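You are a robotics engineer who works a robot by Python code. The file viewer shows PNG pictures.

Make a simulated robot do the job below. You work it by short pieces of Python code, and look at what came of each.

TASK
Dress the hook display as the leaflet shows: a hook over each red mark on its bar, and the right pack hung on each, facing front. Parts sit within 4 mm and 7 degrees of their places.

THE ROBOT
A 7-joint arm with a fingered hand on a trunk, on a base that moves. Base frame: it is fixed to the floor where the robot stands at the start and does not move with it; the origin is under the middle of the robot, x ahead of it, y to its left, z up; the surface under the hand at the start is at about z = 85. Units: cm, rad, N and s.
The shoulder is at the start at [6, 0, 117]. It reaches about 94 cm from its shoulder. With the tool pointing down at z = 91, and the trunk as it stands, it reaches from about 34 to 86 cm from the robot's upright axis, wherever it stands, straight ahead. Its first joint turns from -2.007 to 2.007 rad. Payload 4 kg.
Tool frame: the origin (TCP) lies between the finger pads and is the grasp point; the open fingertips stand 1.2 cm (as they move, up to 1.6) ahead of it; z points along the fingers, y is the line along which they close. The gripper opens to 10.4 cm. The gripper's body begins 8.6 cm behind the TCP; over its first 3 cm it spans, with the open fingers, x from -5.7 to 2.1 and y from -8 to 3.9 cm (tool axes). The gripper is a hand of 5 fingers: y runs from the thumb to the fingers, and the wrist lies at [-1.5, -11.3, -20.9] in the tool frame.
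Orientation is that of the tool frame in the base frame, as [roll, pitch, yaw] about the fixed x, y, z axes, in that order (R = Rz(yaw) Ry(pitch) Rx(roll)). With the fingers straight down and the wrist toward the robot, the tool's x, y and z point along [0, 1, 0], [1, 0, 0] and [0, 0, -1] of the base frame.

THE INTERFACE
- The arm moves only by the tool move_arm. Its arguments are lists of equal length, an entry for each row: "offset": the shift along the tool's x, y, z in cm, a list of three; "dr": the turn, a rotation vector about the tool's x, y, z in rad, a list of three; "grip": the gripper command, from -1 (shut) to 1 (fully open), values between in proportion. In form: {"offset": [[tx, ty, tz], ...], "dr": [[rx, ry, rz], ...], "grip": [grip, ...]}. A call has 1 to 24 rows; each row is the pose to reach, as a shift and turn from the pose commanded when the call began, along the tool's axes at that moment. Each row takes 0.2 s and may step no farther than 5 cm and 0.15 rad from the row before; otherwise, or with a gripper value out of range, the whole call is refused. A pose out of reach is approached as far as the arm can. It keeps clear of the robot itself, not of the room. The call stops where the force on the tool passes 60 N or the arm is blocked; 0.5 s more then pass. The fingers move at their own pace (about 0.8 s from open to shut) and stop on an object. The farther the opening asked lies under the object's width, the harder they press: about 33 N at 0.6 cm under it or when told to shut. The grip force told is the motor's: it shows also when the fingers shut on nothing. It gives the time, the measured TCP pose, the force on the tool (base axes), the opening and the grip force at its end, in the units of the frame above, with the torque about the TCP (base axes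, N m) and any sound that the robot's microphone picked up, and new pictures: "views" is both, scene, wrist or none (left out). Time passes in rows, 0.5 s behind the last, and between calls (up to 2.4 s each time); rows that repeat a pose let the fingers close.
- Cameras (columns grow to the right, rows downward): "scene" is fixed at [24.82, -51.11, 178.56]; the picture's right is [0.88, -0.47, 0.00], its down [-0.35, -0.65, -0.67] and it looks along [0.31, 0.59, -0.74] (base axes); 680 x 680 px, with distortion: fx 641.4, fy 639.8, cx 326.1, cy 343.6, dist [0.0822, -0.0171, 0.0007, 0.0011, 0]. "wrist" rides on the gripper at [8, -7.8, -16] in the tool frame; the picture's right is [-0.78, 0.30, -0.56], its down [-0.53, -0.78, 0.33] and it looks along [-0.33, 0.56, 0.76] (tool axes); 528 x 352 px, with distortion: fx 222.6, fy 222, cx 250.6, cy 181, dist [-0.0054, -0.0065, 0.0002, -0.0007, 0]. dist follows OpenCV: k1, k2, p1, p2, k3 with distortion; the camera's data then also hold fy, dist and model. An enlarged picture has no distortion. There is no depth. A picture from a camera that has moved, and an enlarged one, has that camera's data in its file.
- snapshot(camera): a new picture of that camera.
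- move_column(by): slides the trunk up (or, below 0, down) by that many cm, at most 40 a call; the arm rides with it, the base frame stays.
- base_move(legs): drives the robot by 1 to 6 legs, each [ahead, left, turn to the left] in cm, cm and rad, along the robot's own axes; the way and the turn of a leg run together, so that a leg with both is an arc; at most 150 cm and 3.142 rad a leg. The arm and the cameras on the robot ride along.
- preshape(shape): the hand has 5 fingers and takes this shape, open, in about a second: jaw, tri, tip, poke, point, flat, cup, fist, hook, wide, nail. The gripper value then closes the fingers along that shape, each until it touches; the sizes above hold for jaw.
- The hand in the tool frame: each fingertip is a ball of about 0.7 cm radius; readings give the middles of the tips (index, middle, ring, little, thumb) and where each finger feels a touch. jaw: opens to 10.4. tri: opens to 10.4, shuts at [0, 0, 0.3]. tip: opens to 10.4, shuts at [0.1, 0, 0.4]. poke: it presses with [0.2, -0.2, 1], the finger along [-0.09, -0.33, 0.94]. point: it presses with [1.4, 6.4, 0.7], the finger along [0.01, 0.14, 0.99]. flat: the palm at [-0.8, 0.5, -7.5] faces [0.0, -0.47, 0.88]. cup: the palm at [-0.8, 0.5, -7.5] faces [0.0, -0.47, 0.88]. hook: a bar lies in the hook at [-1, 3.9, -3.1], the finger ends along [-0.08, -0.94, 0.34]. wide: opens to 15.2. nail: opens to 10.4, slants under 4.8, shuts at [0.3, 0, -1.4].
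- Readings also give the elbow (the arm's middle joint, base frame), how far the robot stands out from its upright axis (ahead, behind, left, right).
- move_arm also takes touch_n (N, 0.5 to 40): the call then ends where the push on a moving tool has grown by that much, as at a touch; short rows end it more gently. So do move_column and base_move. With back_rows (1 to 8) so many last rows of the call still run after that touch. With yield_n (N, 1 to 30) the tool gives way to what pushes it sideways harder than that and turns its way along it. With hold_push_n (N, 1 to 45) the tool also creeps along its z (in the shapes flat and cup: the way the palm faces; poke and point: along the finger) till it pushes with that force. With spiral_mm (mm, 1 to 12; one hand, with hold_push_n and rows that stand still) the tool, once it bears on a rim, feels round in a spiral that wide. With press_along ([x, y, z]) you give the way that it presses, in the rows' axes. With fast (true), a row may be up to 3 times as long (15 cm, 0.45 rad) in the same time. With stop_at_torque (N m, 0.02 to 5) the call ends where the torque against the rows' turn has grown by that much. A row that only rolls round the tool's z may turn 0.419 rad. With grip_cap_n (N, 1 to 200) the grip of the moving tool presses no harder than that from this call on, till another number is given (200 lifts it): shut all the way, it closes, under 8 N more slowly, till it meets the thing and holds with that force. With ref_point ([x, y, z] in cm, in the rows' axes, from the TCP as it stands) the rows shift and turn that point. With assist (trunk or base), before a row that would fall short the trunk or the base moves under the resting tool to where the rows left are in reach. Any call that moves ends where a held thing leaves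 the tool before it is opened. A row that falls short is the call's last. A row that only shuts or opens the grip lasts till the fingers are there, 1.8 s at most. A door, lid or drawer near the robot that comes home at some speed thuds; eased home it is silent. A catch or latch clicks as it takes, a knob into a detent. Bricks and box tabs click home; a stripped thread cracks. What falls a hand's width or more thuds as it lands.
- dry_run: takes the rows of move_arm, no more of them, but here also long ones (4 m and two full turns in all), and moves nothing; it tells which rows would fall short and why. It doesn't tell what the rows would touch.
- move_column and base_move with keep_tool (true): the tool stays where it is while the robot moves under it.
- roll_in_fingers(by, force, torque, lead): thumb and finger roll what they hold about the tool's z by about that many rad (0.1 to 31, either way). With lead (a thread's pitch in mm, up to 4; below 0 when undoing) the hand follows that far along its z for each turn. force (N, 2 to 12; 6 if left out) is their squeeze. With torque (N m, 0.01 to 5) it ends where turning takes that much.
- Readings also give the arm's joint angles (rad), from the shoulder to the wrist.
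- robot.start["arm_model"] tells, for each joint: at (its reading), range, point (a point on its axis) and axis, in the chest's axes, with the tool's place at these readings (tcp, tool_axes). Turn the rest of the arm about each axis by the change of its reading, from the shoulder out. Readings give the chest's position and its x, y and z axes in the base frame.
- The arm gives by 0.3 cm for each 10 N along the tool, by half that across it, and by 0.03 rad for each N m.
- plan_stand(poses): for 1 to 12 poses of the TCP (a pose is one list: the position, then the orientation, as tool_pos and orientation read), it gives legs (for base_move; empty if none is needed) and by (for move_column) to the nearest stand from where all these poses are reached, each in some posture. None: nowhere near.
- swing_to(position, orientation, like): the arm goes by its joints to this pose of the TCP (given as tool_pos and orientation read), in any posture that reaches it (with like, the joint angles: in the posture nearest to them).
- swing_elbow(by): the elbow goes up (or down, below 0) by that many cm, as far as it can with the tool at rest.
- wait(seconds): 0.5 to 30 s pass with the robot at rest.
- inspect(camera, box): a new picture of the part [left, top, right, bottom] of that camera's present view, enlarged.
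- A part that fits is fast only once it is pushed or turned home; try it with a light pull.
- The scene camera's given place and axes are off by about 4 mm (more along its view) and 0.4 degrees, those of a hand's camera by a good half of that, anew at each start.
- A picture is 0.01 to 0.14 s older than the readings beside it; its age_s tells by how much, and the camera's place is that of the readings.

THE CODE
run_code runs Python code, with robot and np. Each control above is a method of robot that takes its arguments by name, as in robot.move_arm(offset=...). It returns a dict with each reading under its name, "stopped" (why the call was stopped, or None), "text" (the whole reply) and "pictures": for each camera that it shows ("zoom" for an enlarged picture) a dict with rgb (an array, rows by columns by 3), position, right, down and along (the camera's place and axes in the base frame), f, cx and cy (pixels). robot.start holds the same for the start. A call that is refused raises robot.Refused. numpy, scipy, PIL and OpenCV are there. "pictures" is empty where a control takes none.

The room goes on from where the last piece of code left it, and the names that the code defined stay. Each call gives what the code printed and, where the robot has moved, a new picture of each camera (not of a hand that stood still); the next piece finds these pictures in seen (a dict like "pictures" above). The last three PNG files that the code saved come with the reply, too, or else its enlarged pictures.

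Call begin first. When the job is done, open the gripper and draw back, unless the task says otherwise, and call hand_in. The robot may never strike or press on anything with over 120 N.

Request:
begin()

```text
The code runs in /workdir/runs/start0.
time_s: 0.0
tool_pos: [50.12, 20.43, 126.25]
orientation: [-3.14, 0.003, 1.572]
ft_force: [0.2, -0.4, 0.9]
ft_torque: [0.01, -0.04, -0.03]
finger_gap: 10.37
grip_force: 0.0
shape: jaw
fingertips: [[0.59, 5.8, 0.23], [-1.07, 5.9, 0.47], [-2.74, 5.88, -0.01], [-4.34, 5.68, -1.89], [0.02, -5.87, 0.19]]
joint angles: [-0.323, 0.086, 0.216, 1.621, -0.424, 0.904, 0.707]
elbow: [8.65, 0.74, 151.96]
trunk travel left (down, up): [-75.0, 24.0]
robot x, y, heading: [0.02, -0.22, 0.001]
stands out: [57.6, 27.6, 27.6, 27.6]
chest position: [-0.01, 0.28, 117.03]
chest axes: [[1.0, 0.0, -0.0009], [0.0, 1.0, -0.0011], [0.0009, 0.0011, 1.0]]
at 0 s; pictures: scene, wrist
```

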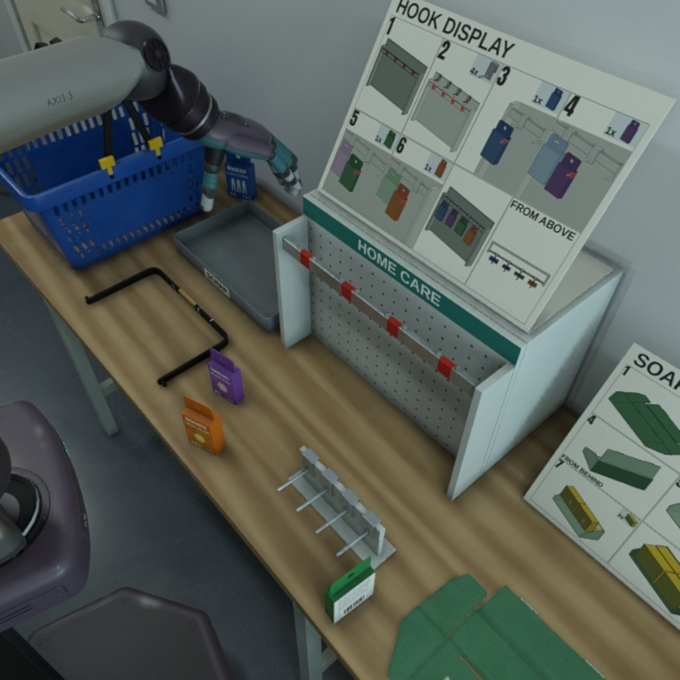

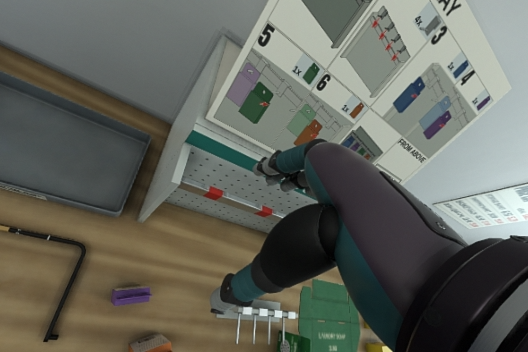

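```python
import numpy as np, cv2
from PIL import Image
print(robot.start.keys())
print(robot.start['arm_model'])
for k,v in robot.start['pictures'].items():
    print(k,{a:b for a,b in v.items() if a!='rgb'})
def save(p,name): Image.fromarray(p['rgb']).save(name)
r=robot.inspect(camera='scene',box=[320,0,680,340]); save(r['pictures']['zoom'],'a.png')
print({a:b for a,b in r['pictures']['zoom'].items() if a!='rgb'}, r['pictures']['zoom']['rgb'].shape)
r=robot.inspect(camera='scene',box=[260,430,410,640]); save(r['pictures']['zoom'],'b.png')
r=robot.inspect(camera='scene',box=[150,320,290,460]); save(r['pictures']['zoom'],'c.png')
```

```text
dict_keys(['stopped', 'text', 'time_s', 'tool_pos', 'orientation', 'ft_force', 'ft_torque', 'finger_gap', 'grip_force', 'shape', 'fingertips', 'joint angles', 'elbow', 'trunk travel left (down, up)', 'robot x, y, heading', 'stands out', 'chest position', 'chest axes', 'pictures', 'arm_model'])
{'at': [-0.32254, 0.08604, 0.21694, 1.62089, -0.42377, 0.90443, 0.70651], 'range': [[-1.95477, 1.95477], [-0.31416, 2.70526], [-2.56563, 2.56563], [0.03491, 2.6529], [-2.86234, 2.86234], [-2.00713, 2.00713], [-3.00197, 3.00197]], 'point': [[5.91, -0.12, -9.98], [5.9, -0.13, 0.02], [6.74, 0.15, 10.48], [8.72, 0.79, 34.89], [18.24, 6.51, 33.41], [38.45, 18.66, 30.25], [42.67, 18.67, 24.66]], 'axis': [[0.0009, 0.0011, -1.0], [-0.317, 0.9484, 0.0007], [0.0807, 0.0262, 0.9964], [-0.5129, 0.8582, 0.019], [0.8495, 0.5107, -0.1325], [-0.5183, 0.761, -0.3902], [0.6025, 0.0011, -0.7981]], 'slides': [False, False, False, False, False, False, False], 'tcp': [49.82, 20.19, 9.34], 'tool_axes': [[-0.0002, 1.0, 0.0013], [1.0, 0.0002, 0.0009], [0.0009, 0.0013, -1.0]]}
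scene {'position': array([ 24.82, -51.11, 178.56]), 'right': array([ 0.8843, -0.4669,  0.    ]), 'down': array([-0.3456, -0.6546, -0.6724]), 'along': array([ 0.314 ,  0.5946, -0.7402]), 'f': 641.4, 'cx': 326.1, 'cy': 343.6, 'fy': 639.8, 'dist': array([ 0.0822, -0.0171,  0.0007,  0.0011,  0.    ]), 'model': 'radial', 'age_s': 0.048}
wrist {'position': array([ 42.46,  28.49, 142.14]), 'right': array([ 0.2958, -0.7756,  0.5576]), 'down': array([-0.7773, -0.5348, -0.3314]), 'along': array([ 0.5552, -0.3355, -0.761 ]), 'f': 222.6, 'cx': 250.6, 'cy': 181.0, 'fy': 222.0, 'dist': array([-0.0054, -0.0065,  0.0002, -0.0007,  0.    ]), 'model': 'radial', 'age_s': 0.047}
{'position': array([ 24.82, -51.11, 178.56]), 'right': array([ 0.8843, -0.4669,  0.    ]), 'down': array([-0.3456, -0.6546, -0.6724]), 'along': array([ 0.314 ,  0.5946, -0.7402]), 'f': 1240.1, 'cx': 11.8, 'cy': 669.8, 'age_s': 0.048} (680, 680, 3)
at 0 s; pictures: a.png, b.png, c.png
```

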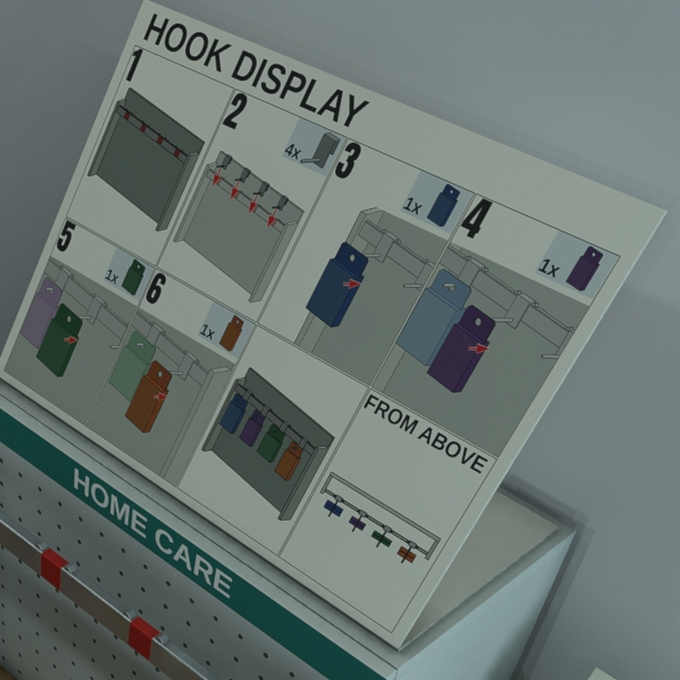

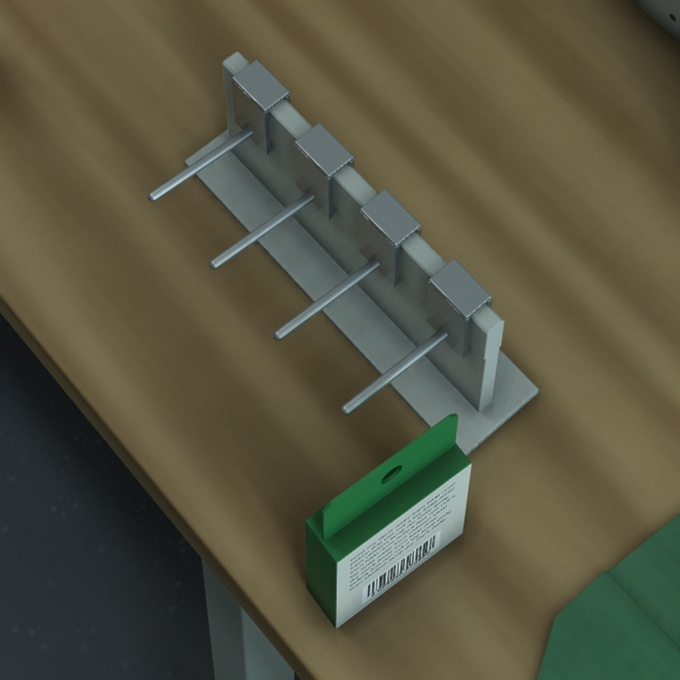

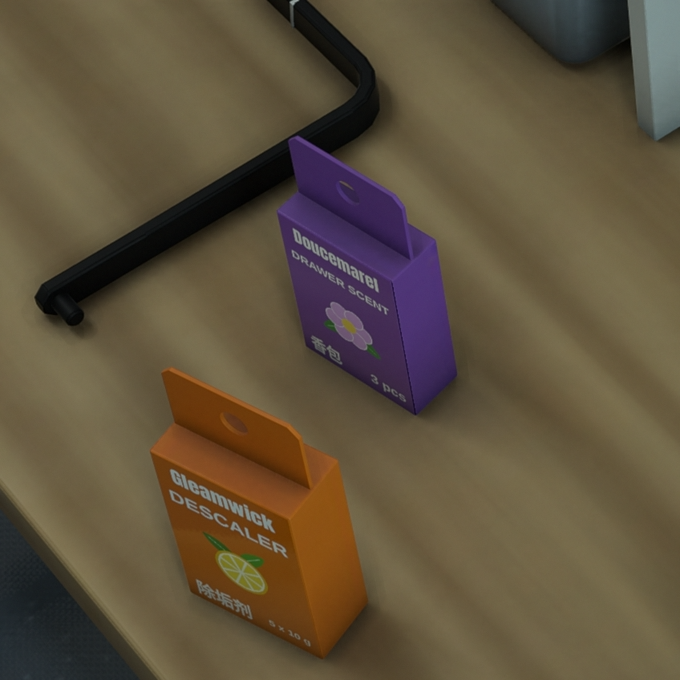

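```python
r=robot.inspect(camera='scene',box=[400,170,570,320]); save(r['pictures']['zoom'],'a.png')
r=robot.inspect(camera='scene',box=[450,60,650,220]); save(r['pictures']['zoom'],'b.png')
r=robot.inspect(camera='scene',box=[170,120,320,270]); save(r['pictures']['zoom'],'c.png')
```

```text
at 0 s; pictures: a.png, b.png, c.png
```

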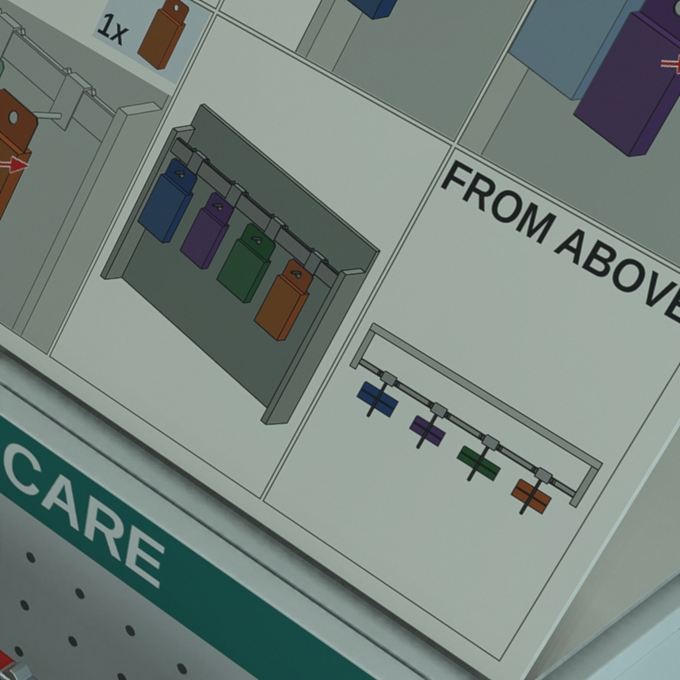

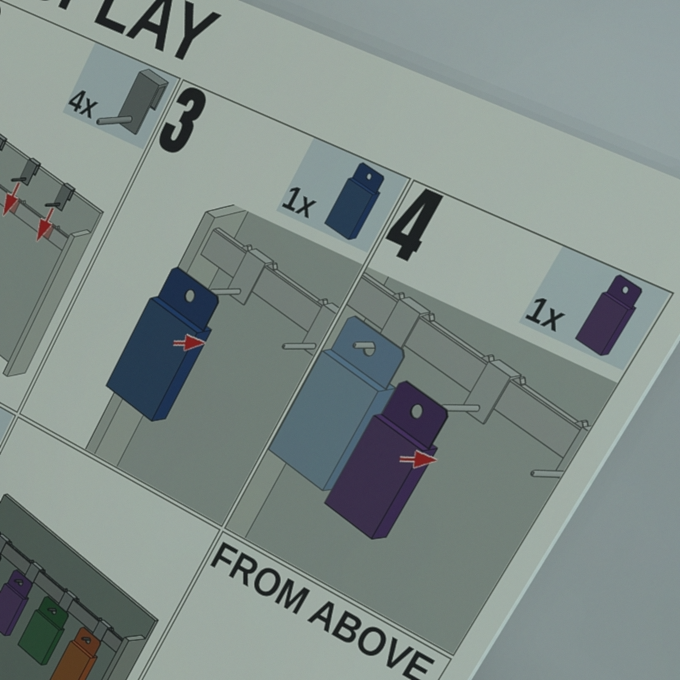

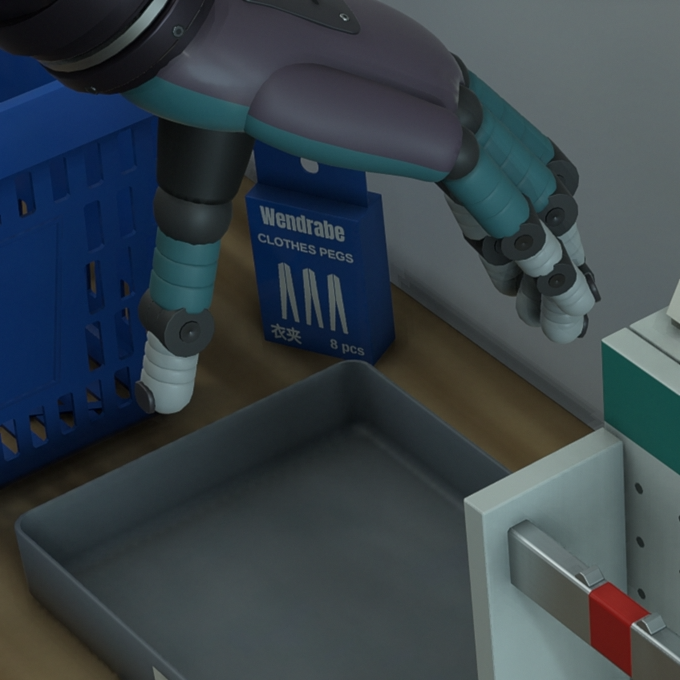

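```python
r=robot.inspect(camera='scene',box=[360,20,510,170]); save(r['pictures']['zoom'],'a.png')
r=robot.inspect(camera='scene',box=[315,110,460,255]); save(r['pictures']['zoom'],'b.png')
r=robot.inspect(camera='scene',box=[260,180,540,460]); save(r['pictures']['zoom'],'c.png')
```

```text
at 0 s; pictures: a.png, b.png, c.png
```

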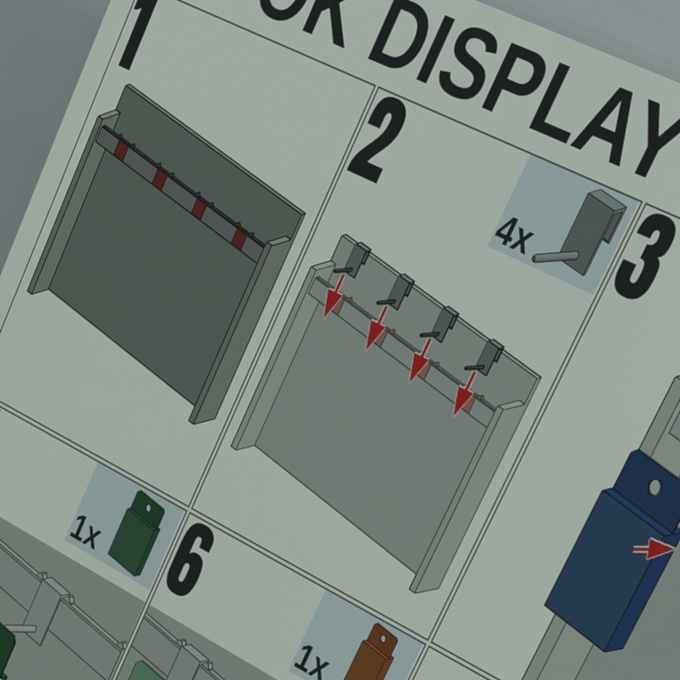

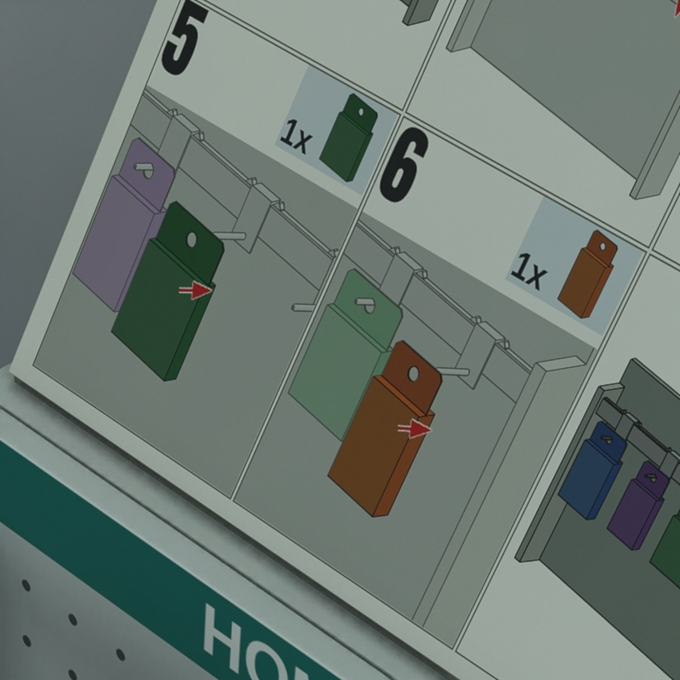

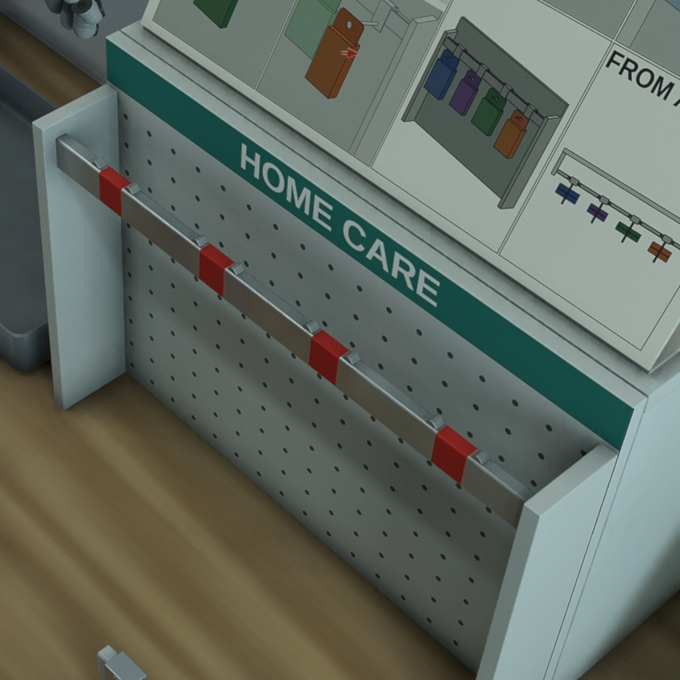

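```python
import numpy as np, cv2, pickle
from PIL import Image, ImageDraw
from scipy.spatial.transform import Rotation as Rot
np.set_printoptions(precision=2,suppress=True,linewidth=150)
def K(p): return np.array([[p['f'],0,p['cx']],[0,p.get('fy',p['f']),p['cy']],[0,0,1.]])
def D(p): return np.array(p.get('dist',np.zeros(5)),float)
def CR(p): return np.array([p['right'],p['down'],p['along']],float).T
def ray(p,uv):
    n=cv2.undistortPoints(np.array([[uv]],float),K(p),D(p))[0,0]
    d=CR(p)@np.array([n[0],n[1],1.]); return np.array(p['position'],float),d/np.linalg.norm(d)
def hit(p,uv,val,ax=2):
    o,d=ray(p,uv); return o+d*(val-o[ax])/d[ax]
def proj(p,X):
    X=np.atleast_2d(np.array(X,float)); c=(X-p['position'])@CR(p)
    return cv2.projectPoints(c,np.zeros(3),np.zeros(3),K(p),D(p))[0][:,0]
def tri(*obs):
    A=np.zeros((3,3));b=np.zeros(3);rs=[ray(p,uv) for p,uv in obs]
    for o,d in rs:
        M=np.eye(3)-np.outer(d,d);A+=M;b+=M@o
    X=np.linalg.solve(A,b)
    return X,np.array([np.linalg.norm(np.cross(X-o,d)) for o,d in rs])
def zoom(cam,box,name=None):
    p=robot.inspect(camera=cam,box=[int(b) for b in box])['pictures']['zoom']
    if name: save(p,name)
    return p
S0=robot.start['pictures']['scene'];W0=robot.start['pictures']['wrist']
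for n,uv in dict(dispL=(286,348),dispR=(451,500),dispbackL=(311,332),purple=(236,405),orange=(217,455),green=(335,623),green2=(374,594),blue=(252,200),blue2=(228,195),rackA=(301,465),rackB=(396,551),rackC=(375,566),edge1=(0,243),edge2=(358,680),tray1=(270,331),basket=(78,268),basket2=(200,212)).items():
    print(n,hit(S0,uv,85))
for a,b in [((305,257),(215,193)),((347,290),(264,211))]:
    print(tri((S0,a),(W0,b)))
```

```text
dispL [57.02 26.68 85.  ]
dispR [ 66.35 -15.28  85.  ]
dispbackL [63.3  28.24 85.  ]
purple [43.07 18.36 85.  ]
orange [36.21 10.07 85.  ]
green [ 40.94 -23.22  85.  ]
green2 [ 47.8  -22.34  85.  ]
blue [70.73 74.91 85.  ]
blue2 [66.3  79.57 85.  ]
rackA [47.92  1.64 85.  ]
rackB [ 54.02 -18.4   85.  ]
rackC [ 50.03 -18.91  85.  ]
edge1 [13.98 85.4  85.  ]
edge2 [ 40.24 -30.85  85.  ]
tray1 [56.16 32.33 85.  ]
basket [27.1  69.05 85.  ]
basket2 [57.7  76.17 85.  ]
(array([ 58.61,  20.2 , 112.23]), array([0.08, 0.08]))
(array([ 60.93,  10.66, 111.89]), array([0.12, 0.12]))
at 0 s; pictures: none, as the robot has not moved
```

```python
TH=np.radians(12.6)
def Rz(a): return Rot.from_euler('z',a).as_matrix()
T=Rz(TH); U=T[:,0]; V=T[:,1]; Z=np.array([0,0,1.])
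def tt(X): return np.array(X)@T      # base->table
def tb(X): return np.array(X)@T.T    # table->base
last=robot.start; G=1.0
def pose(r=None):
    r=r or last
    return np.array(r['tool_pos'],float),Rot.from_euler('xyz',r['orientation']).as_matrix()
def show(r=None):
    r=r or last
    print('t',r['time_s'],'pos',np.array(r['tool_pos']),'T',tt(r['tool_pos']),'ori',r['orientation'],'F',r['ft_force'],'gap',r['finger_gap'],'gf',r['grip_force'],'stop',r['stopped'])
CMD=[*pose()]
def rows_to(p1,R1,step=4.0,astep=0.12,base=None):
    p0,R0=base or pose()
    d=R0.T@(np.array(p1,float)-p0); w=Rot.from_matrix(R0.T@R1).as_rotvec()
    n=int(max(1,np.ceil(np.linalg.norm(d)/step),np.ceil(np.linalg.norm(w)/astep)))
    return d,w,n
def goto(p1,R1=None,grip=None,step=4.0,astep=0.12,hold=0,views=None,quiet=False,**kw):
    global last,G
    if R1 is None: R1=pose()[1]
    if grip is not None: G=float(grip)
    for it in range(8):
        d,w,n=rows_to(p1,R1,step,astep)
        m=min(n,24-hold)
        fr=[(i+1)/n for i in range(m)]+([1.0]*hold if m==n else [])
        a=dict(offset=[(d*f).tolist() for f in fr],dr=[(w*f).tolist() for f in fr],grip=[G]*len(fr),**kw)
        if views and m==n: a['views']=views
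        last=robot.move_arm(**a)
        if last['stopped'] or m==n: break
    if not quiet or last['stopped']: show()
    return last
def dry(p1,R1):
    d,w,n=rows_to(p1,R1,1e9,1e9)
    r=robot.dry_run(offset=[d.tolist()],dr=[w.tolist()],grip=[G]); print(r['text']); return r
RD=np.array([[0,1,0],[1,0,0],[0,0,-1.]]).T   # fingers down, wrist toward robot
def Rax(ax,deg): return Rot.from_rotvec(np.array(ax,float)*np.radians(deg)).as_matrix()
RH=T@RD
print(tt([47.92,1.64,85]),tt([54.02,-18.4,85]),tt([58.61,20.2,112.23]),tt([60.93,10.66,111.89]))
dry(tb([42,-18,108]),RH)
```

```text
[47.12 -8.85 85.  ] [ 48.71 -29.74  85.  ] [ 61.6    6.93 112.23] [ 61.79  -2.89 111.89]
every row is in reach
fingertips at the last pose, as now bent (base frame): [[50.3, -6.6, 107.6], [50.7, -8.2, 107.5], [51.1, -9.9, 107.9], [51.2, -11.4, 109.8], [39.0, -9.7, 107.7]]
at 0 s; pictures: scene, wrist
```

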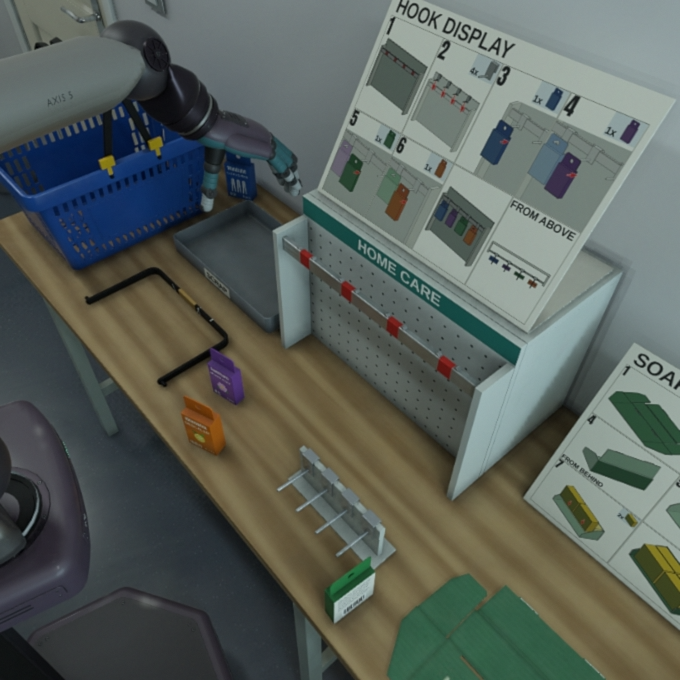

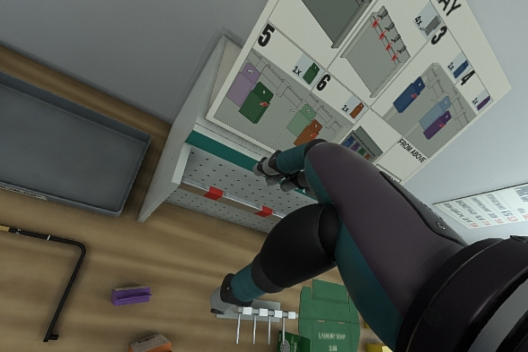

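```python
goto(tb([48,-10,120]),RH)
last=robot.preshape(shape='tri'); print(last['text'])
VIEWS=[]
def snap(cam='wrist',name=None):
    r=robot.snapshot(camera=cam); p=r['pictures'][cam]
    if name: save(p,name)
    return p
def keep(tag):
    p=snap('wrist'); p['pose']=pose(); p['tag']=tag; VIEWS.append(p); return p
keep('bar1')
```

```text
t 2.6 pos [ 48.83   0.51 120.01] T [ 47.77 -10.15 120.01] ori [3.14, -0.002, 1.792] F [-0.9, 0.0, -0.8] gap 10.37 gf 0.1 stop None
time_s: 3.5
tool_pos: [48.82, 0.5, 120.01]
orientation: [3.14, -0.002, 1.792]
ft_force: [-0.1, 0.9, 0.0]
ft_torque: [0.0, 0.0, -0.02]
finger_gap: 10.19
grip_force: 0.1
shape: tri
fingertips: [[0.79, 5.77, 0.29], [-0.83, 5.87, 0.44], [-2.51, -0.8, -5.04], [-3.6, -0.89, -5.53], [0.02, -5.87, 0.19]]
joint angles: [-0.017, -0.033, -0.126, 1.923, 0.323, 0.656, -0.527]
elbow: [4.99, 0.12, 152.13]
trunk travel left (down, up): [-75.0, 24.0]
robot x, y, heading: [0.02, -0.22, 0.001]
stands out: [56.6, 27.6, 27.6, 27.6]
chest position: [0.03, 0.03, 116.94]
chest axes: [[1.0, 0.0, -0.0007], [0.0, 1.0, -0.0006], [0.0007, 0.0006, 1.0]]
at 4 s; pictures: scene, wrist
```

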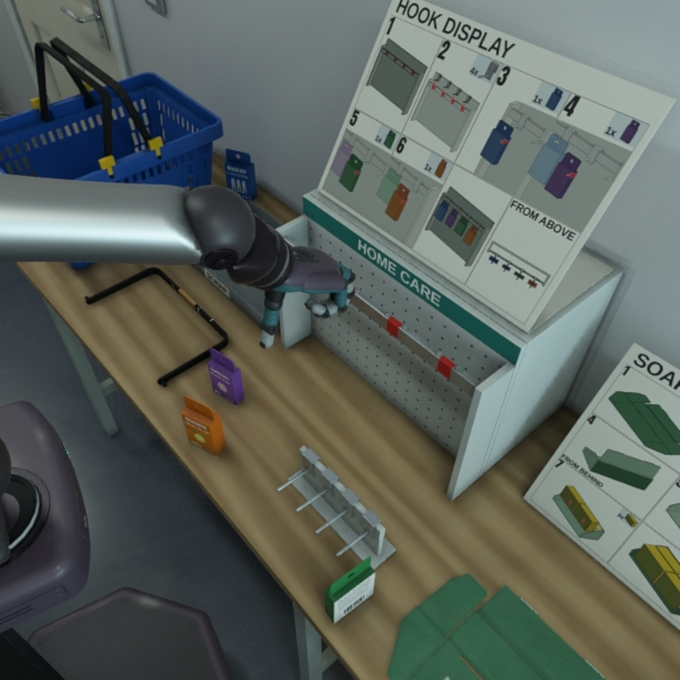

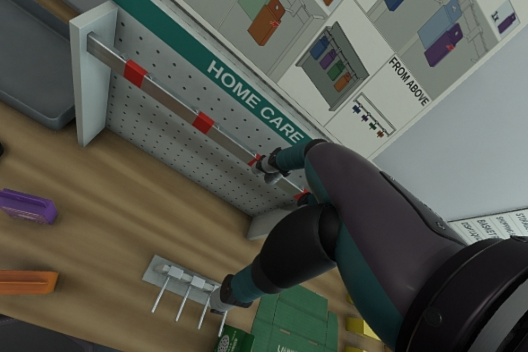

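```python
def keep(tag,zooms=((0,0,264,176),(0,176,264,352),(200,0,464,176))):
    p=snap('wrist'); p['pose']=pose(); p['tag']=tag
    p['z']=[zoom('wrist',b) for b in zooms]
    VIEWS.append(p); return p
VIEWS=[]
p=keep('bar1'); print(p['z'][0]['rgb'].shape,{a:b for a,b in p['z'][0].items() if a!='rgb'})
pp,RR=pose(); print(RR.T@(p['position']-pp),RR.T@CR(p))
goto(tb([48,-30,118]),RH); keep('bar2')
goto(tb([44,-32,106]),RH@Rax([1,0,0],10)); p=keep('rack1')
save(p,'a.png'); save(p['z'][0],'b.png'); save(p['z'][1],'c.png')
```

```text
(354, 528, 3) {'position': array([ 39.53,   6.56, 135.99]), 'right': array([ 0.46, -0.69,  0.56]), 'down': array([-0.64, -0.69, -0.34]), 'along': array([ 0.62, -0.2 , -0.76]), 'f': 429.0, 'cx': 501.6, 'cy': 363.8, 'age_s': 0.046}
[  7.98  -7.71 -15.98] [[-0.78 -0.53 -0.33]
 [ 0.29 -0.78  0.56]
 [-0.56  0.33  0.76]]
t 5.2 pos [ 53.31 -18.67 117.92] T [ 47.95 -29.85 117.92] ori [3.14, -0.002, 1.792] F [-0.4, 0.0, 0.4] gap 10.19 gf 0.1 stop None
t 6.8 pos [ 50.04 -21.63 106.01] T [ 44.12 -32.02 106.01] ori [-2.966, 0.001, 1.787] F [-0.1, -0.5, -0.7] gap 10.19 gf 0.1 stop None
at 7 s; pictures: scene, wrist, a.png, b.png, c.png
```

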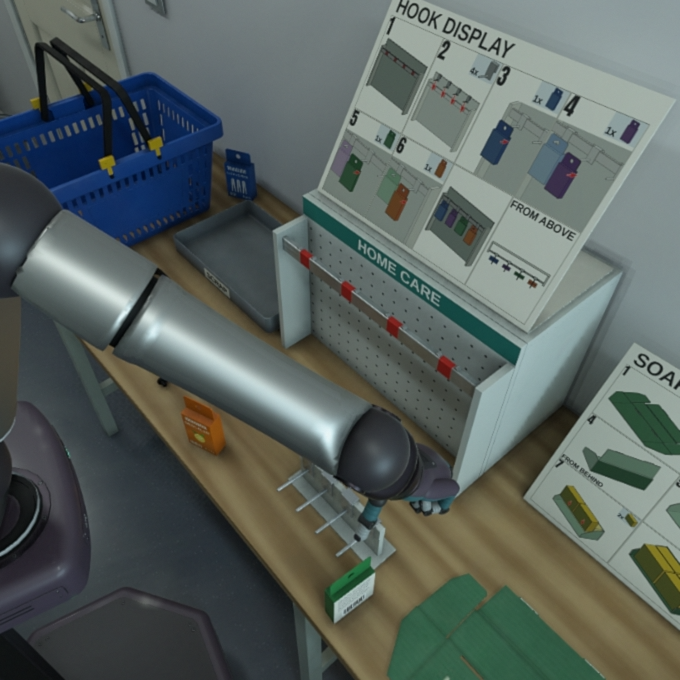

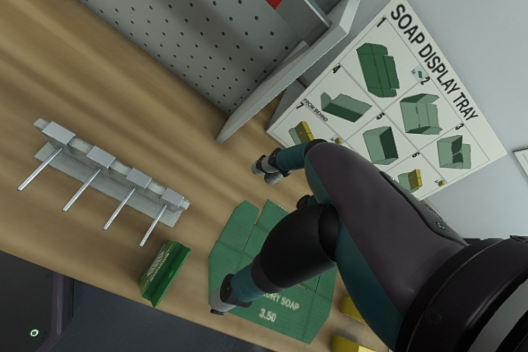

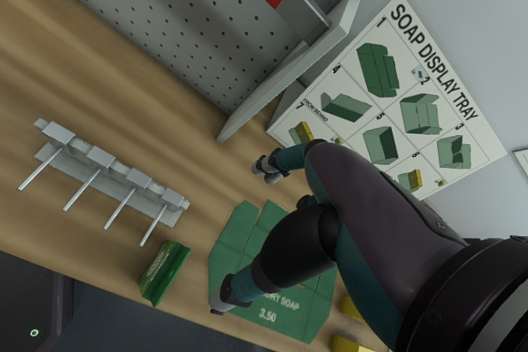

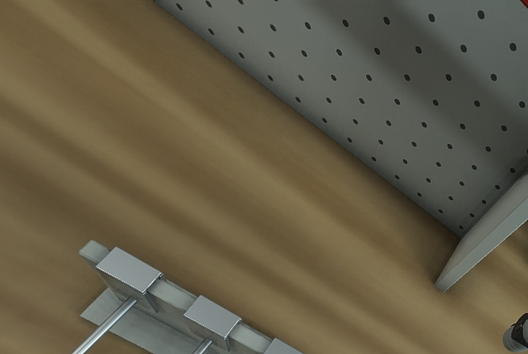

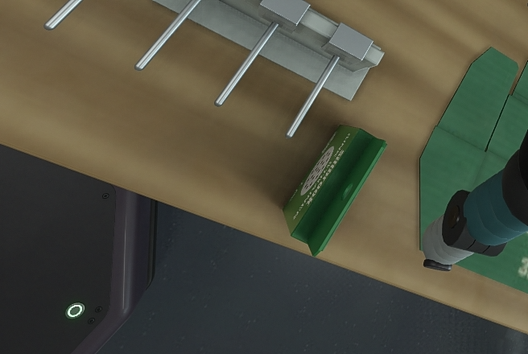

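```python
Zr1a=zoom('wrist',[10,105,130,215],'a.png'); Zr1b=zoom('wrist',[90,155,210,255],'b.png')
goto(tb([48,-30,110]),RH)
goto(tb([50,-8,104]),RH@Rax([0,1,0],-30)); p=keep('rack2')
```

```text
t 7.9 pos [ 53.38 -18.66 110.03] T [ 48.02 -29.86 110.03] ori [-3.138, 0.002, 1.787] F [0.5, -0.4, 0.3] gap 10.19 gf 0.0 stop None
t 10.1 pos [ 50.41   2.93 103.77] T [ 49.84  -8.14 103.77] ori [3.138, 0.516, 1.789] F [-1.1, -0.3, -0.3] gap 10.19 gf 0.0 stop None
at 10 s; pictures: scene, wrist, a.png, b.png
```

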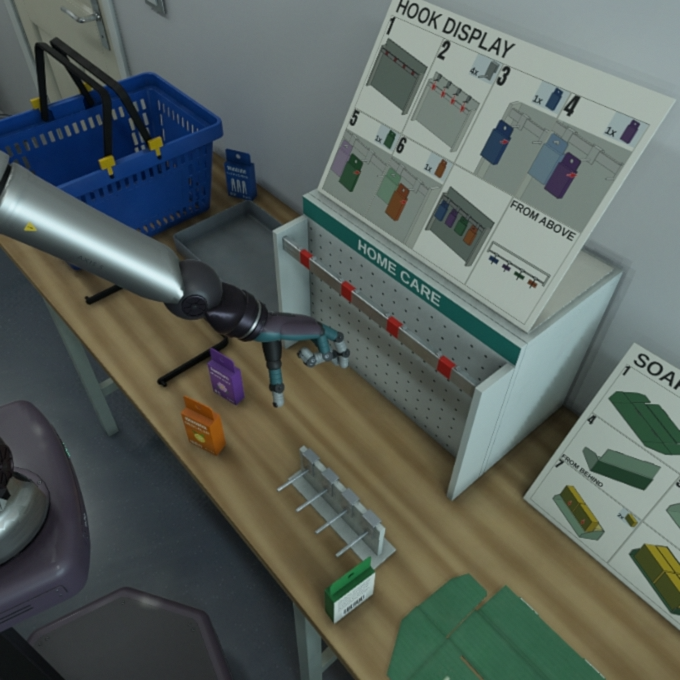

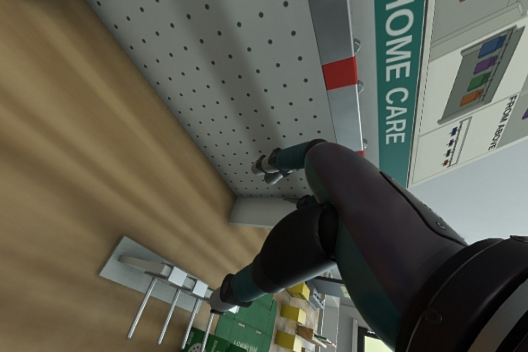

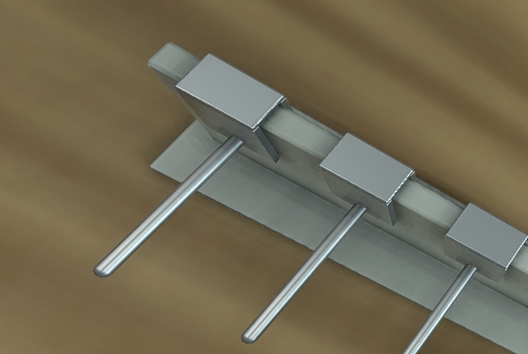

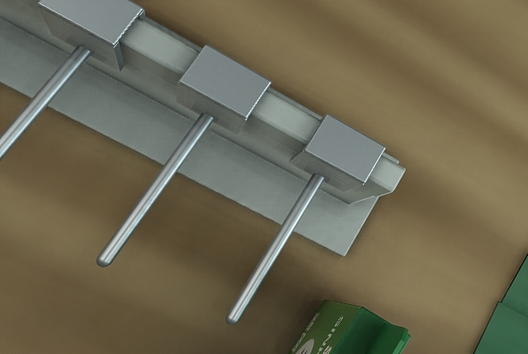

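```python
Zr2a=zoom('wrist',[95,230,225,350],'a.png'); Zr2b=zoom('wrist',[280,20,410,120],'b.png')
Zs1=zoom('scene',[270,435,400,575],'c.png')
```

```text
at 10 s; pictures: a.png, b.png, c.png
```

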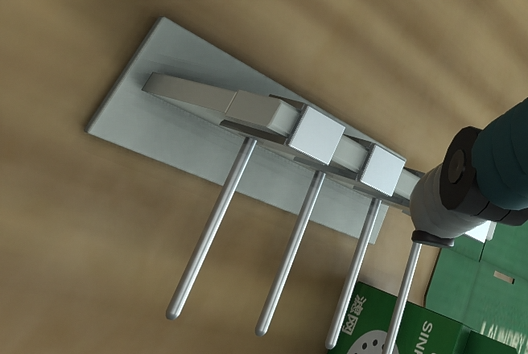

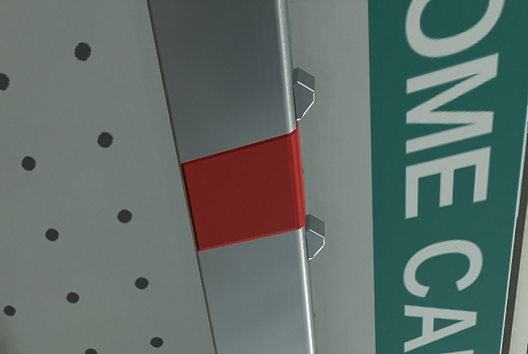

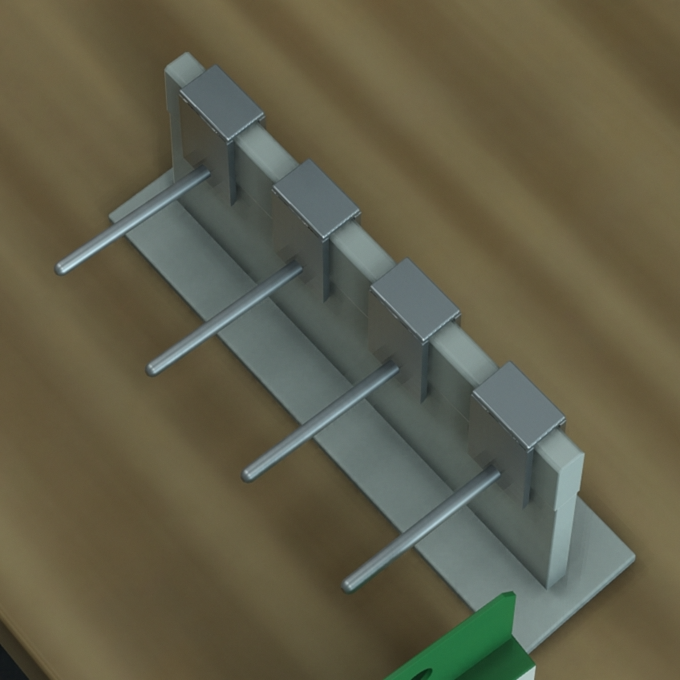

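```python
goto(tb([48,-12,114]),RH@Rax([0,1,0],-15)); keep('c1')
goto(tb([48,-20,122]),RH@Rax([1,0,0],-20)); keep('c2')
goto(tb([50,-22,124]),Rz(np.radians(25))@RH@Rax([1,0,0],-15)); keep('c3')
goto(tb([48,0,124]),Rz(np.radians(-25))@RH@Rax([1,0,0],-15)); keep('c4')
goto(tb([50,-6,120]),RH@Rax([0,1,0],20)); keep('c5')
goto(tb([52,-17,120]),RH); keep('c6')
save(VIEWS[-2],'a.png');save(VIEWS[-3],'b.png');save(VIEWS[-4],'c.png')
```

```text
t 11.2 pos [ 49.56  -0.96 114.17] T [ 48.16 -11.75 114.17] ori [-3.139, 0.265, 1.795] F [-0.5, 0.4, 0.3] gap 10.19 gf 0.2 stop None
t 12.6 pos [ 50.94  -9.48 122.08] T [ 47.65 -20.36 122.08] ori [2.789, 0.006, 1.79] F [0.4, 0.0, 0.2] gap 10.19 gf 0.0 stop None
t 14.0 pos [ 53.6  -10.38 124.05] T [ 50.04 -21.82 124.05] ori [2.883, -0.004, 2.227] F [-0.4, -0.4, -0.7] gap 10.19 gf 0.0 stop None
t 17.0 pos [ 47.01  10.73 124.13] T [ 48.22   0.22 124.13] ori [2.873, 0.0, 1.354] F [0.1, -0.3, 0.1] gap 10.19 gf 0.0 stop None
t 18.7 pos [ 50.03   4.96 120.02] T [ 49.91  -6.07 120.02] ori [-3.134, -0.35, 1.789] F [0.6, 0.2, 0.4] gap 10.19 gf 0.2 stop None
t 19.9 pos [ 54.55  -5.37 119.9 ] T [ 52.06 -17.14 119.9 ] ori [3.14, -0.009, 1.797] F [0.5, -0.5, 0.0] gap 10.19 gf 0.0 stop None
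at 20 s; pictures: scene, wrist, a.png, b.png, c.png
```

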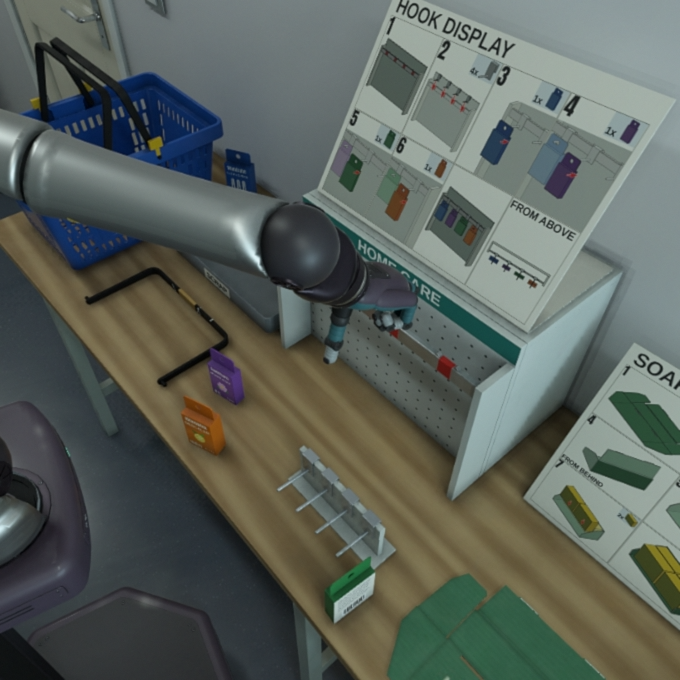

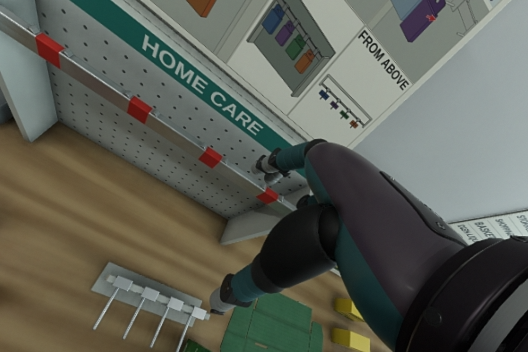

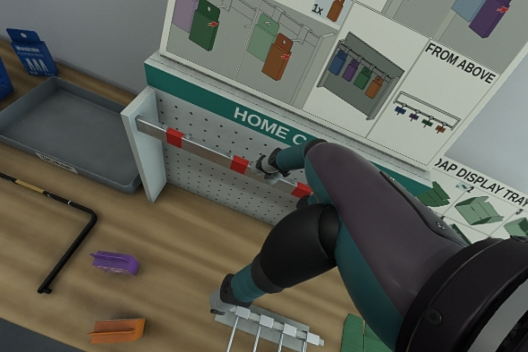

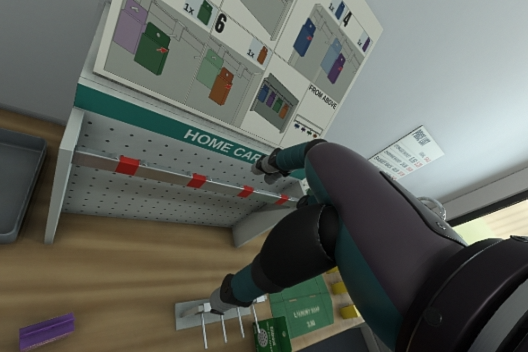

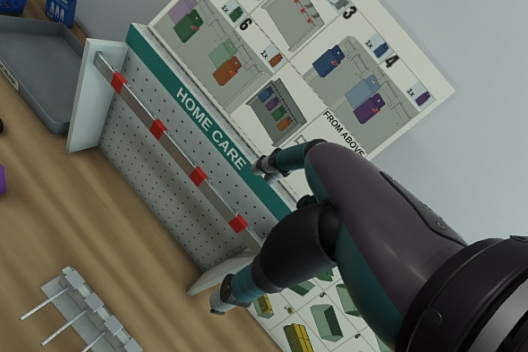

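```python
goto(tb([46,14,124]),RH); keep('c7')
SC=snap('scene'); SC['z']=[zoom('scene',b) for b in [(300,100,520,320),(440,100,660,320),(270,200,490,420),(360,280,580,500),(150,320,290,460),(460,460,680,680),(260,430,410,640)]]
sift=cv2.SIFT_create(contrastThreshold=0.02)
def feats(v):
    P=[];De=[]
    for z in v['z']:
        g=cv2.cvtColor(z['rgb'],cv2.COLOR_RGB2GRAY)
        k,d=sift.detectAndCompute(g,None)
        if d is None: continue
        uv=np.array([q.pt for q in k])-0.25
        P.append(np.c_[(uv[:,0]-z['cx'])/z['f'],(uv[:,1]-z['cy'])/z['f']]);De.append(d)
    P=np.vstack(P);De=np.vstack(De); De=np.sqrt(De/De.sum(1,keepdims=True))
    return P,De
ALL=VIEWS+[SC]
FE=[feats(v) for v in ALL]; print([len(f[0]) for f in FE])
def match(i,j):
    a,b=ALL[i],ALL[j];Pa,Da=FE[i];Pb,Db=FE[j]
    da=np.c_[Pa,np.ones(len(Pa))]@CR(a).T;db=np.c_[Pb,np.ones(len(Pb))]@CR(b).T
    da/=np.linalg.norm(da,axis=1,keepdims=True);db/=np.linalg.norm(db,axis=1,keepdims=True)
    S=Da@Db.T; out=[]
    for m in range(len(Pa)):
        o=np.argsort(-S[m])[:4]; n=o[0]
        sec=[q for q in o[1:] if np.linalg.norm(Pb[q]-Pb[n])>0.005]
        if not sec: continue
        d1=np.sqrt(max(0,2-2*S[m,n]));d2=np.sqrt(max(0,2-2*S[m,sec[0]]))
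        if d1>0.75*d2: continue
        A=np.c_[da[m],-db[n]];t=np.linalg.lstsq(A,b['position']-a['position'],rcond=None)[0]
        X1=a['position']+t[0]*da[m];X2=b['position']+t[1]*db[n]
        if min(t)<22 or max(t)>130 or np.linalg.norm(X1-X2)>1.0 or X1[2]<83: continue
        if da[m]@db[n]>0.995: continue
        out.append((i,m,j,n))
    return out
MM=[]
for i in range(len(ALL)):
    row=[]
    for j in range(i+1,len(ALL)):
        m=match(i,j);MM+=m;row.append(len(m))
    print(i,row)
```

```text
t 22.8 pos [ 42.17  23.7  123.61] T [ 46.32  13.93 123.61] ori [3.137, 0.003, 1.782] F [-0.4, -0.1, 0.6] gap 10.19 gf 0.0 stop None
[864, 895, 769, 708, 958, 1009, 1137, 1089, 801, 751, 707, 4298]
0 [35, 3, 26, 170, 144, 151, 139, 72, 195, 21, 112]
1 [69, 13, 28, 43, 17, 5, 14, 23, 0, 58]
2 [7, 1, 11, 4, 3, 5, 5, 0, 12]
3 [59, 14, 11, 13, 11, 15, 0, 6]
4 [127, 68, 67, 64, 157, 1, 50]
5 [165, 81, 91, 135, 21, 129]
6 [160, 130, 160, 104, 215]
7 [134, 62, 67, 112]
8 [90, 88, 133]
9 [7, 154]
10 [79]
11 []
at 23 s; pictures: scene, wrist, 085_zoom.png, 086_zoom.png, 087_zoom.png
```

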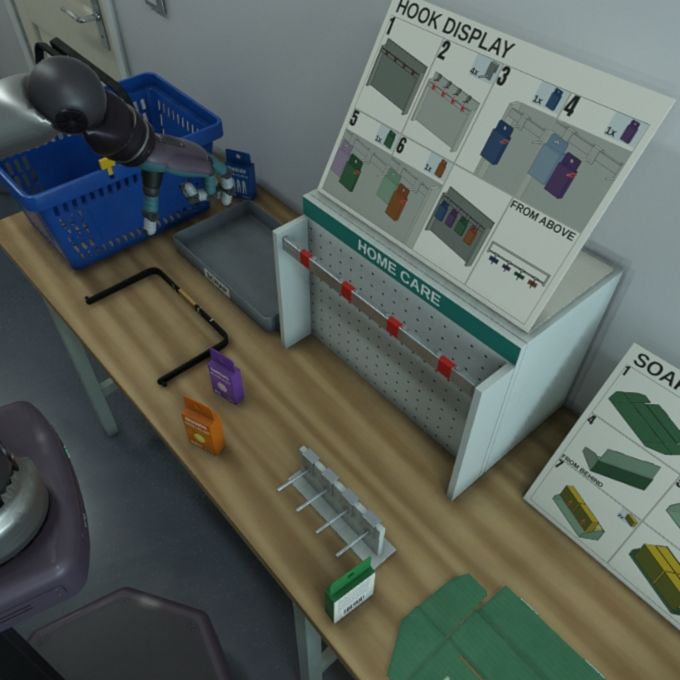

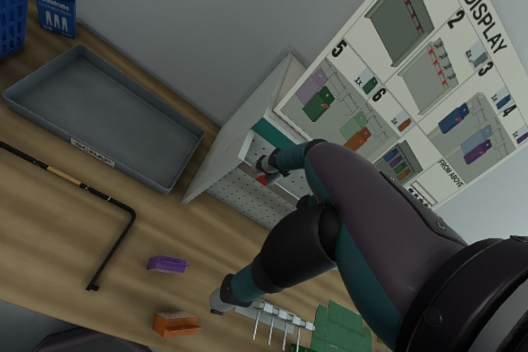

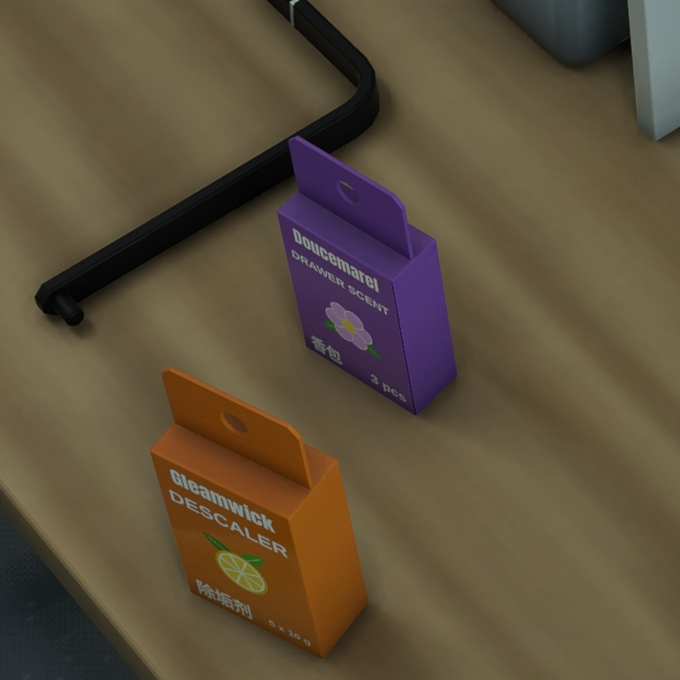

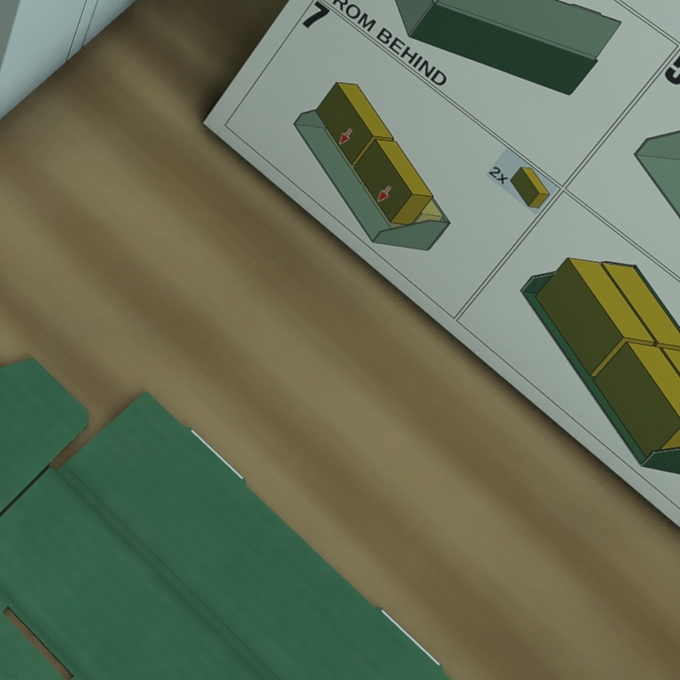

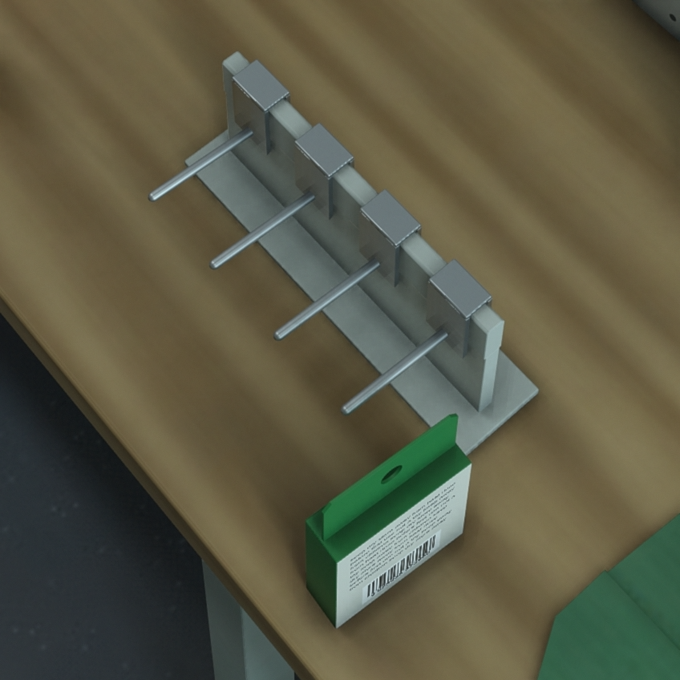

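```python
from scipy.optimize import least_squares
I=np.array([m[0] for m in MM]);J=np.array([m[2] for m in MM])
PA=np.array([np.r_[FE[m[0]][0][m[1]],1] for m in MM]);PB=np.array([np.r_[FE[m[2]][0][m[3]],1] for m in MM])
nV=len(ALL)
def orth(M):
    u,s,vt=np.linalg.svd(M);return u@vt
C0=np.array([v['position'] for v in ALL]);R0=np.array([orth(CR(v)) for v in ALL])
def cams(x):
    Cs=[];Rs=[]
    for i in range(nV):
        e=x[:6] if i<nV-1 else x[6:12]
        n=x[12+6*i:18+6*i] if i<nV-1 else np.zeros(6)
        Cs.append(C0[i]+R0[i]@e[:3]+n[:3]);Rs.append(Rot.from_rotvec(n[3:]).as_matrix()@R0[i]@Rot.from_rotvec(e[3:]).as_matrix())
    return np.array(Cs),np.array(Rs)
def epi(x):
    C,R=cams(x)
    a=np.einsum('nij,nj->ni',R[I],PA);b=np.einsum('nij,nj->ni',R[J],PB)
    a/=np.linalg.norm(a,axis=1,keepdims=True);b/=np.linalg.norm(b,axis=1,keepdims=True)
    t=C[J]-C[I]
    e=np.einsum('ni,ni->n',np.cross(a,b),t)
    return e/np.sqrt((np.cross(b,t)**2).sum(1)+(np.cross(a,t)**2).sum(1))
def solve(sp,sr):
    sig=np.r_[[.25]*3,[.004]*3,[.4,.4,.7],[.007]*3,np.tile([sp]*3+[sr]*3,nV-1)]
    x=np.zeros(len(sig))
    for sc in [0.006,0.002,0.001,0.001]:
        e=epi(x);w=1/np.sqrt(1+(e/sc)**2)*(np.abs(e)<6*sc)
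        x=least_squares(lambda x:np.r_[epi(x)*w/0.0015,x/sig],x,x_scale=sig).x
    s=least_squares(lambda x:np.r_[epi(x)*w/0.0015,x/sig],x,x_scale=sig)
    cov=np.linalg.inv(s.jac.T@s.jac)
    print('med',np.median(np.abs(epi(x))),'w',x[:3],x[3:6]*1000,'s',x[6:9],x[9:12]*1000,'sd',np.sqrt(np.diag(cov))[:12]*np.tile([1,1,1,1000,1000,1000],2))
    return x
print(np.median(np.abs(epi(np.zeros(12+6*(nV-1))))))
x=solve(0.001,0.00001)
x=solve(0.07,0.002)
print(x[12:].reshape(-1,6)*[1,1,1,1000,1000,1000])
```

```text
0.0029584815096107405
med 0.0006980960972948875 w [-0.36 -0.32  0.73] [-4.72  0.51 -0.75] s [-0.08 -0.11  0.34] [-7.21 -0.05  0.4 ] sd [0.02 0.02 0.01 0.44 0.38 0.36 0.14 0.11 0.08 1.11 1.37 1.  ]
med 0.0003076495891413954 w [-0.12 -0.09  0.5 ] [-0.83 -1.67  0.9 ] s [ 0.14  0.18 -0.14] [-4.24 -2.16  1.15] sd [0.09 0.09 0.1  1.65 1.54 1.56 0.19 0.16 0.19 1.74 1.89 1.78]
[[-0.02  0.02 -0.02 -0.71  1.74  0.27]
 [-0.04 -0.01  0.05  0.26  0.59 -0.51]
 [-0.    0.    0.   -0.54  0.17  0.32]
 [-0.01  0.04  0.03  1.03  0.38  0.13]
 [ 0.06 -0.05 -0.09  0.4  -0.14  0.07]
 [-0.02 -0.05  0.03 -0.26  0.68 -1.14]
 [ 0.07  0.01 -0.03 -0.57 -0.08  0.15]
 [ 0.01 -0.04  0.05  0.06 -1.2  -0.37]
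 [-0.04  0.06  0.04  0.41 -0.55  0.69]
 [-0.    0.01 -0.02  0.89  0.26 -0.1 ]
 [-0.    0.01 -0.04 -0.67 -1.92  0.12]]
at 23 s; pictures: none, as the robot has not moved
```

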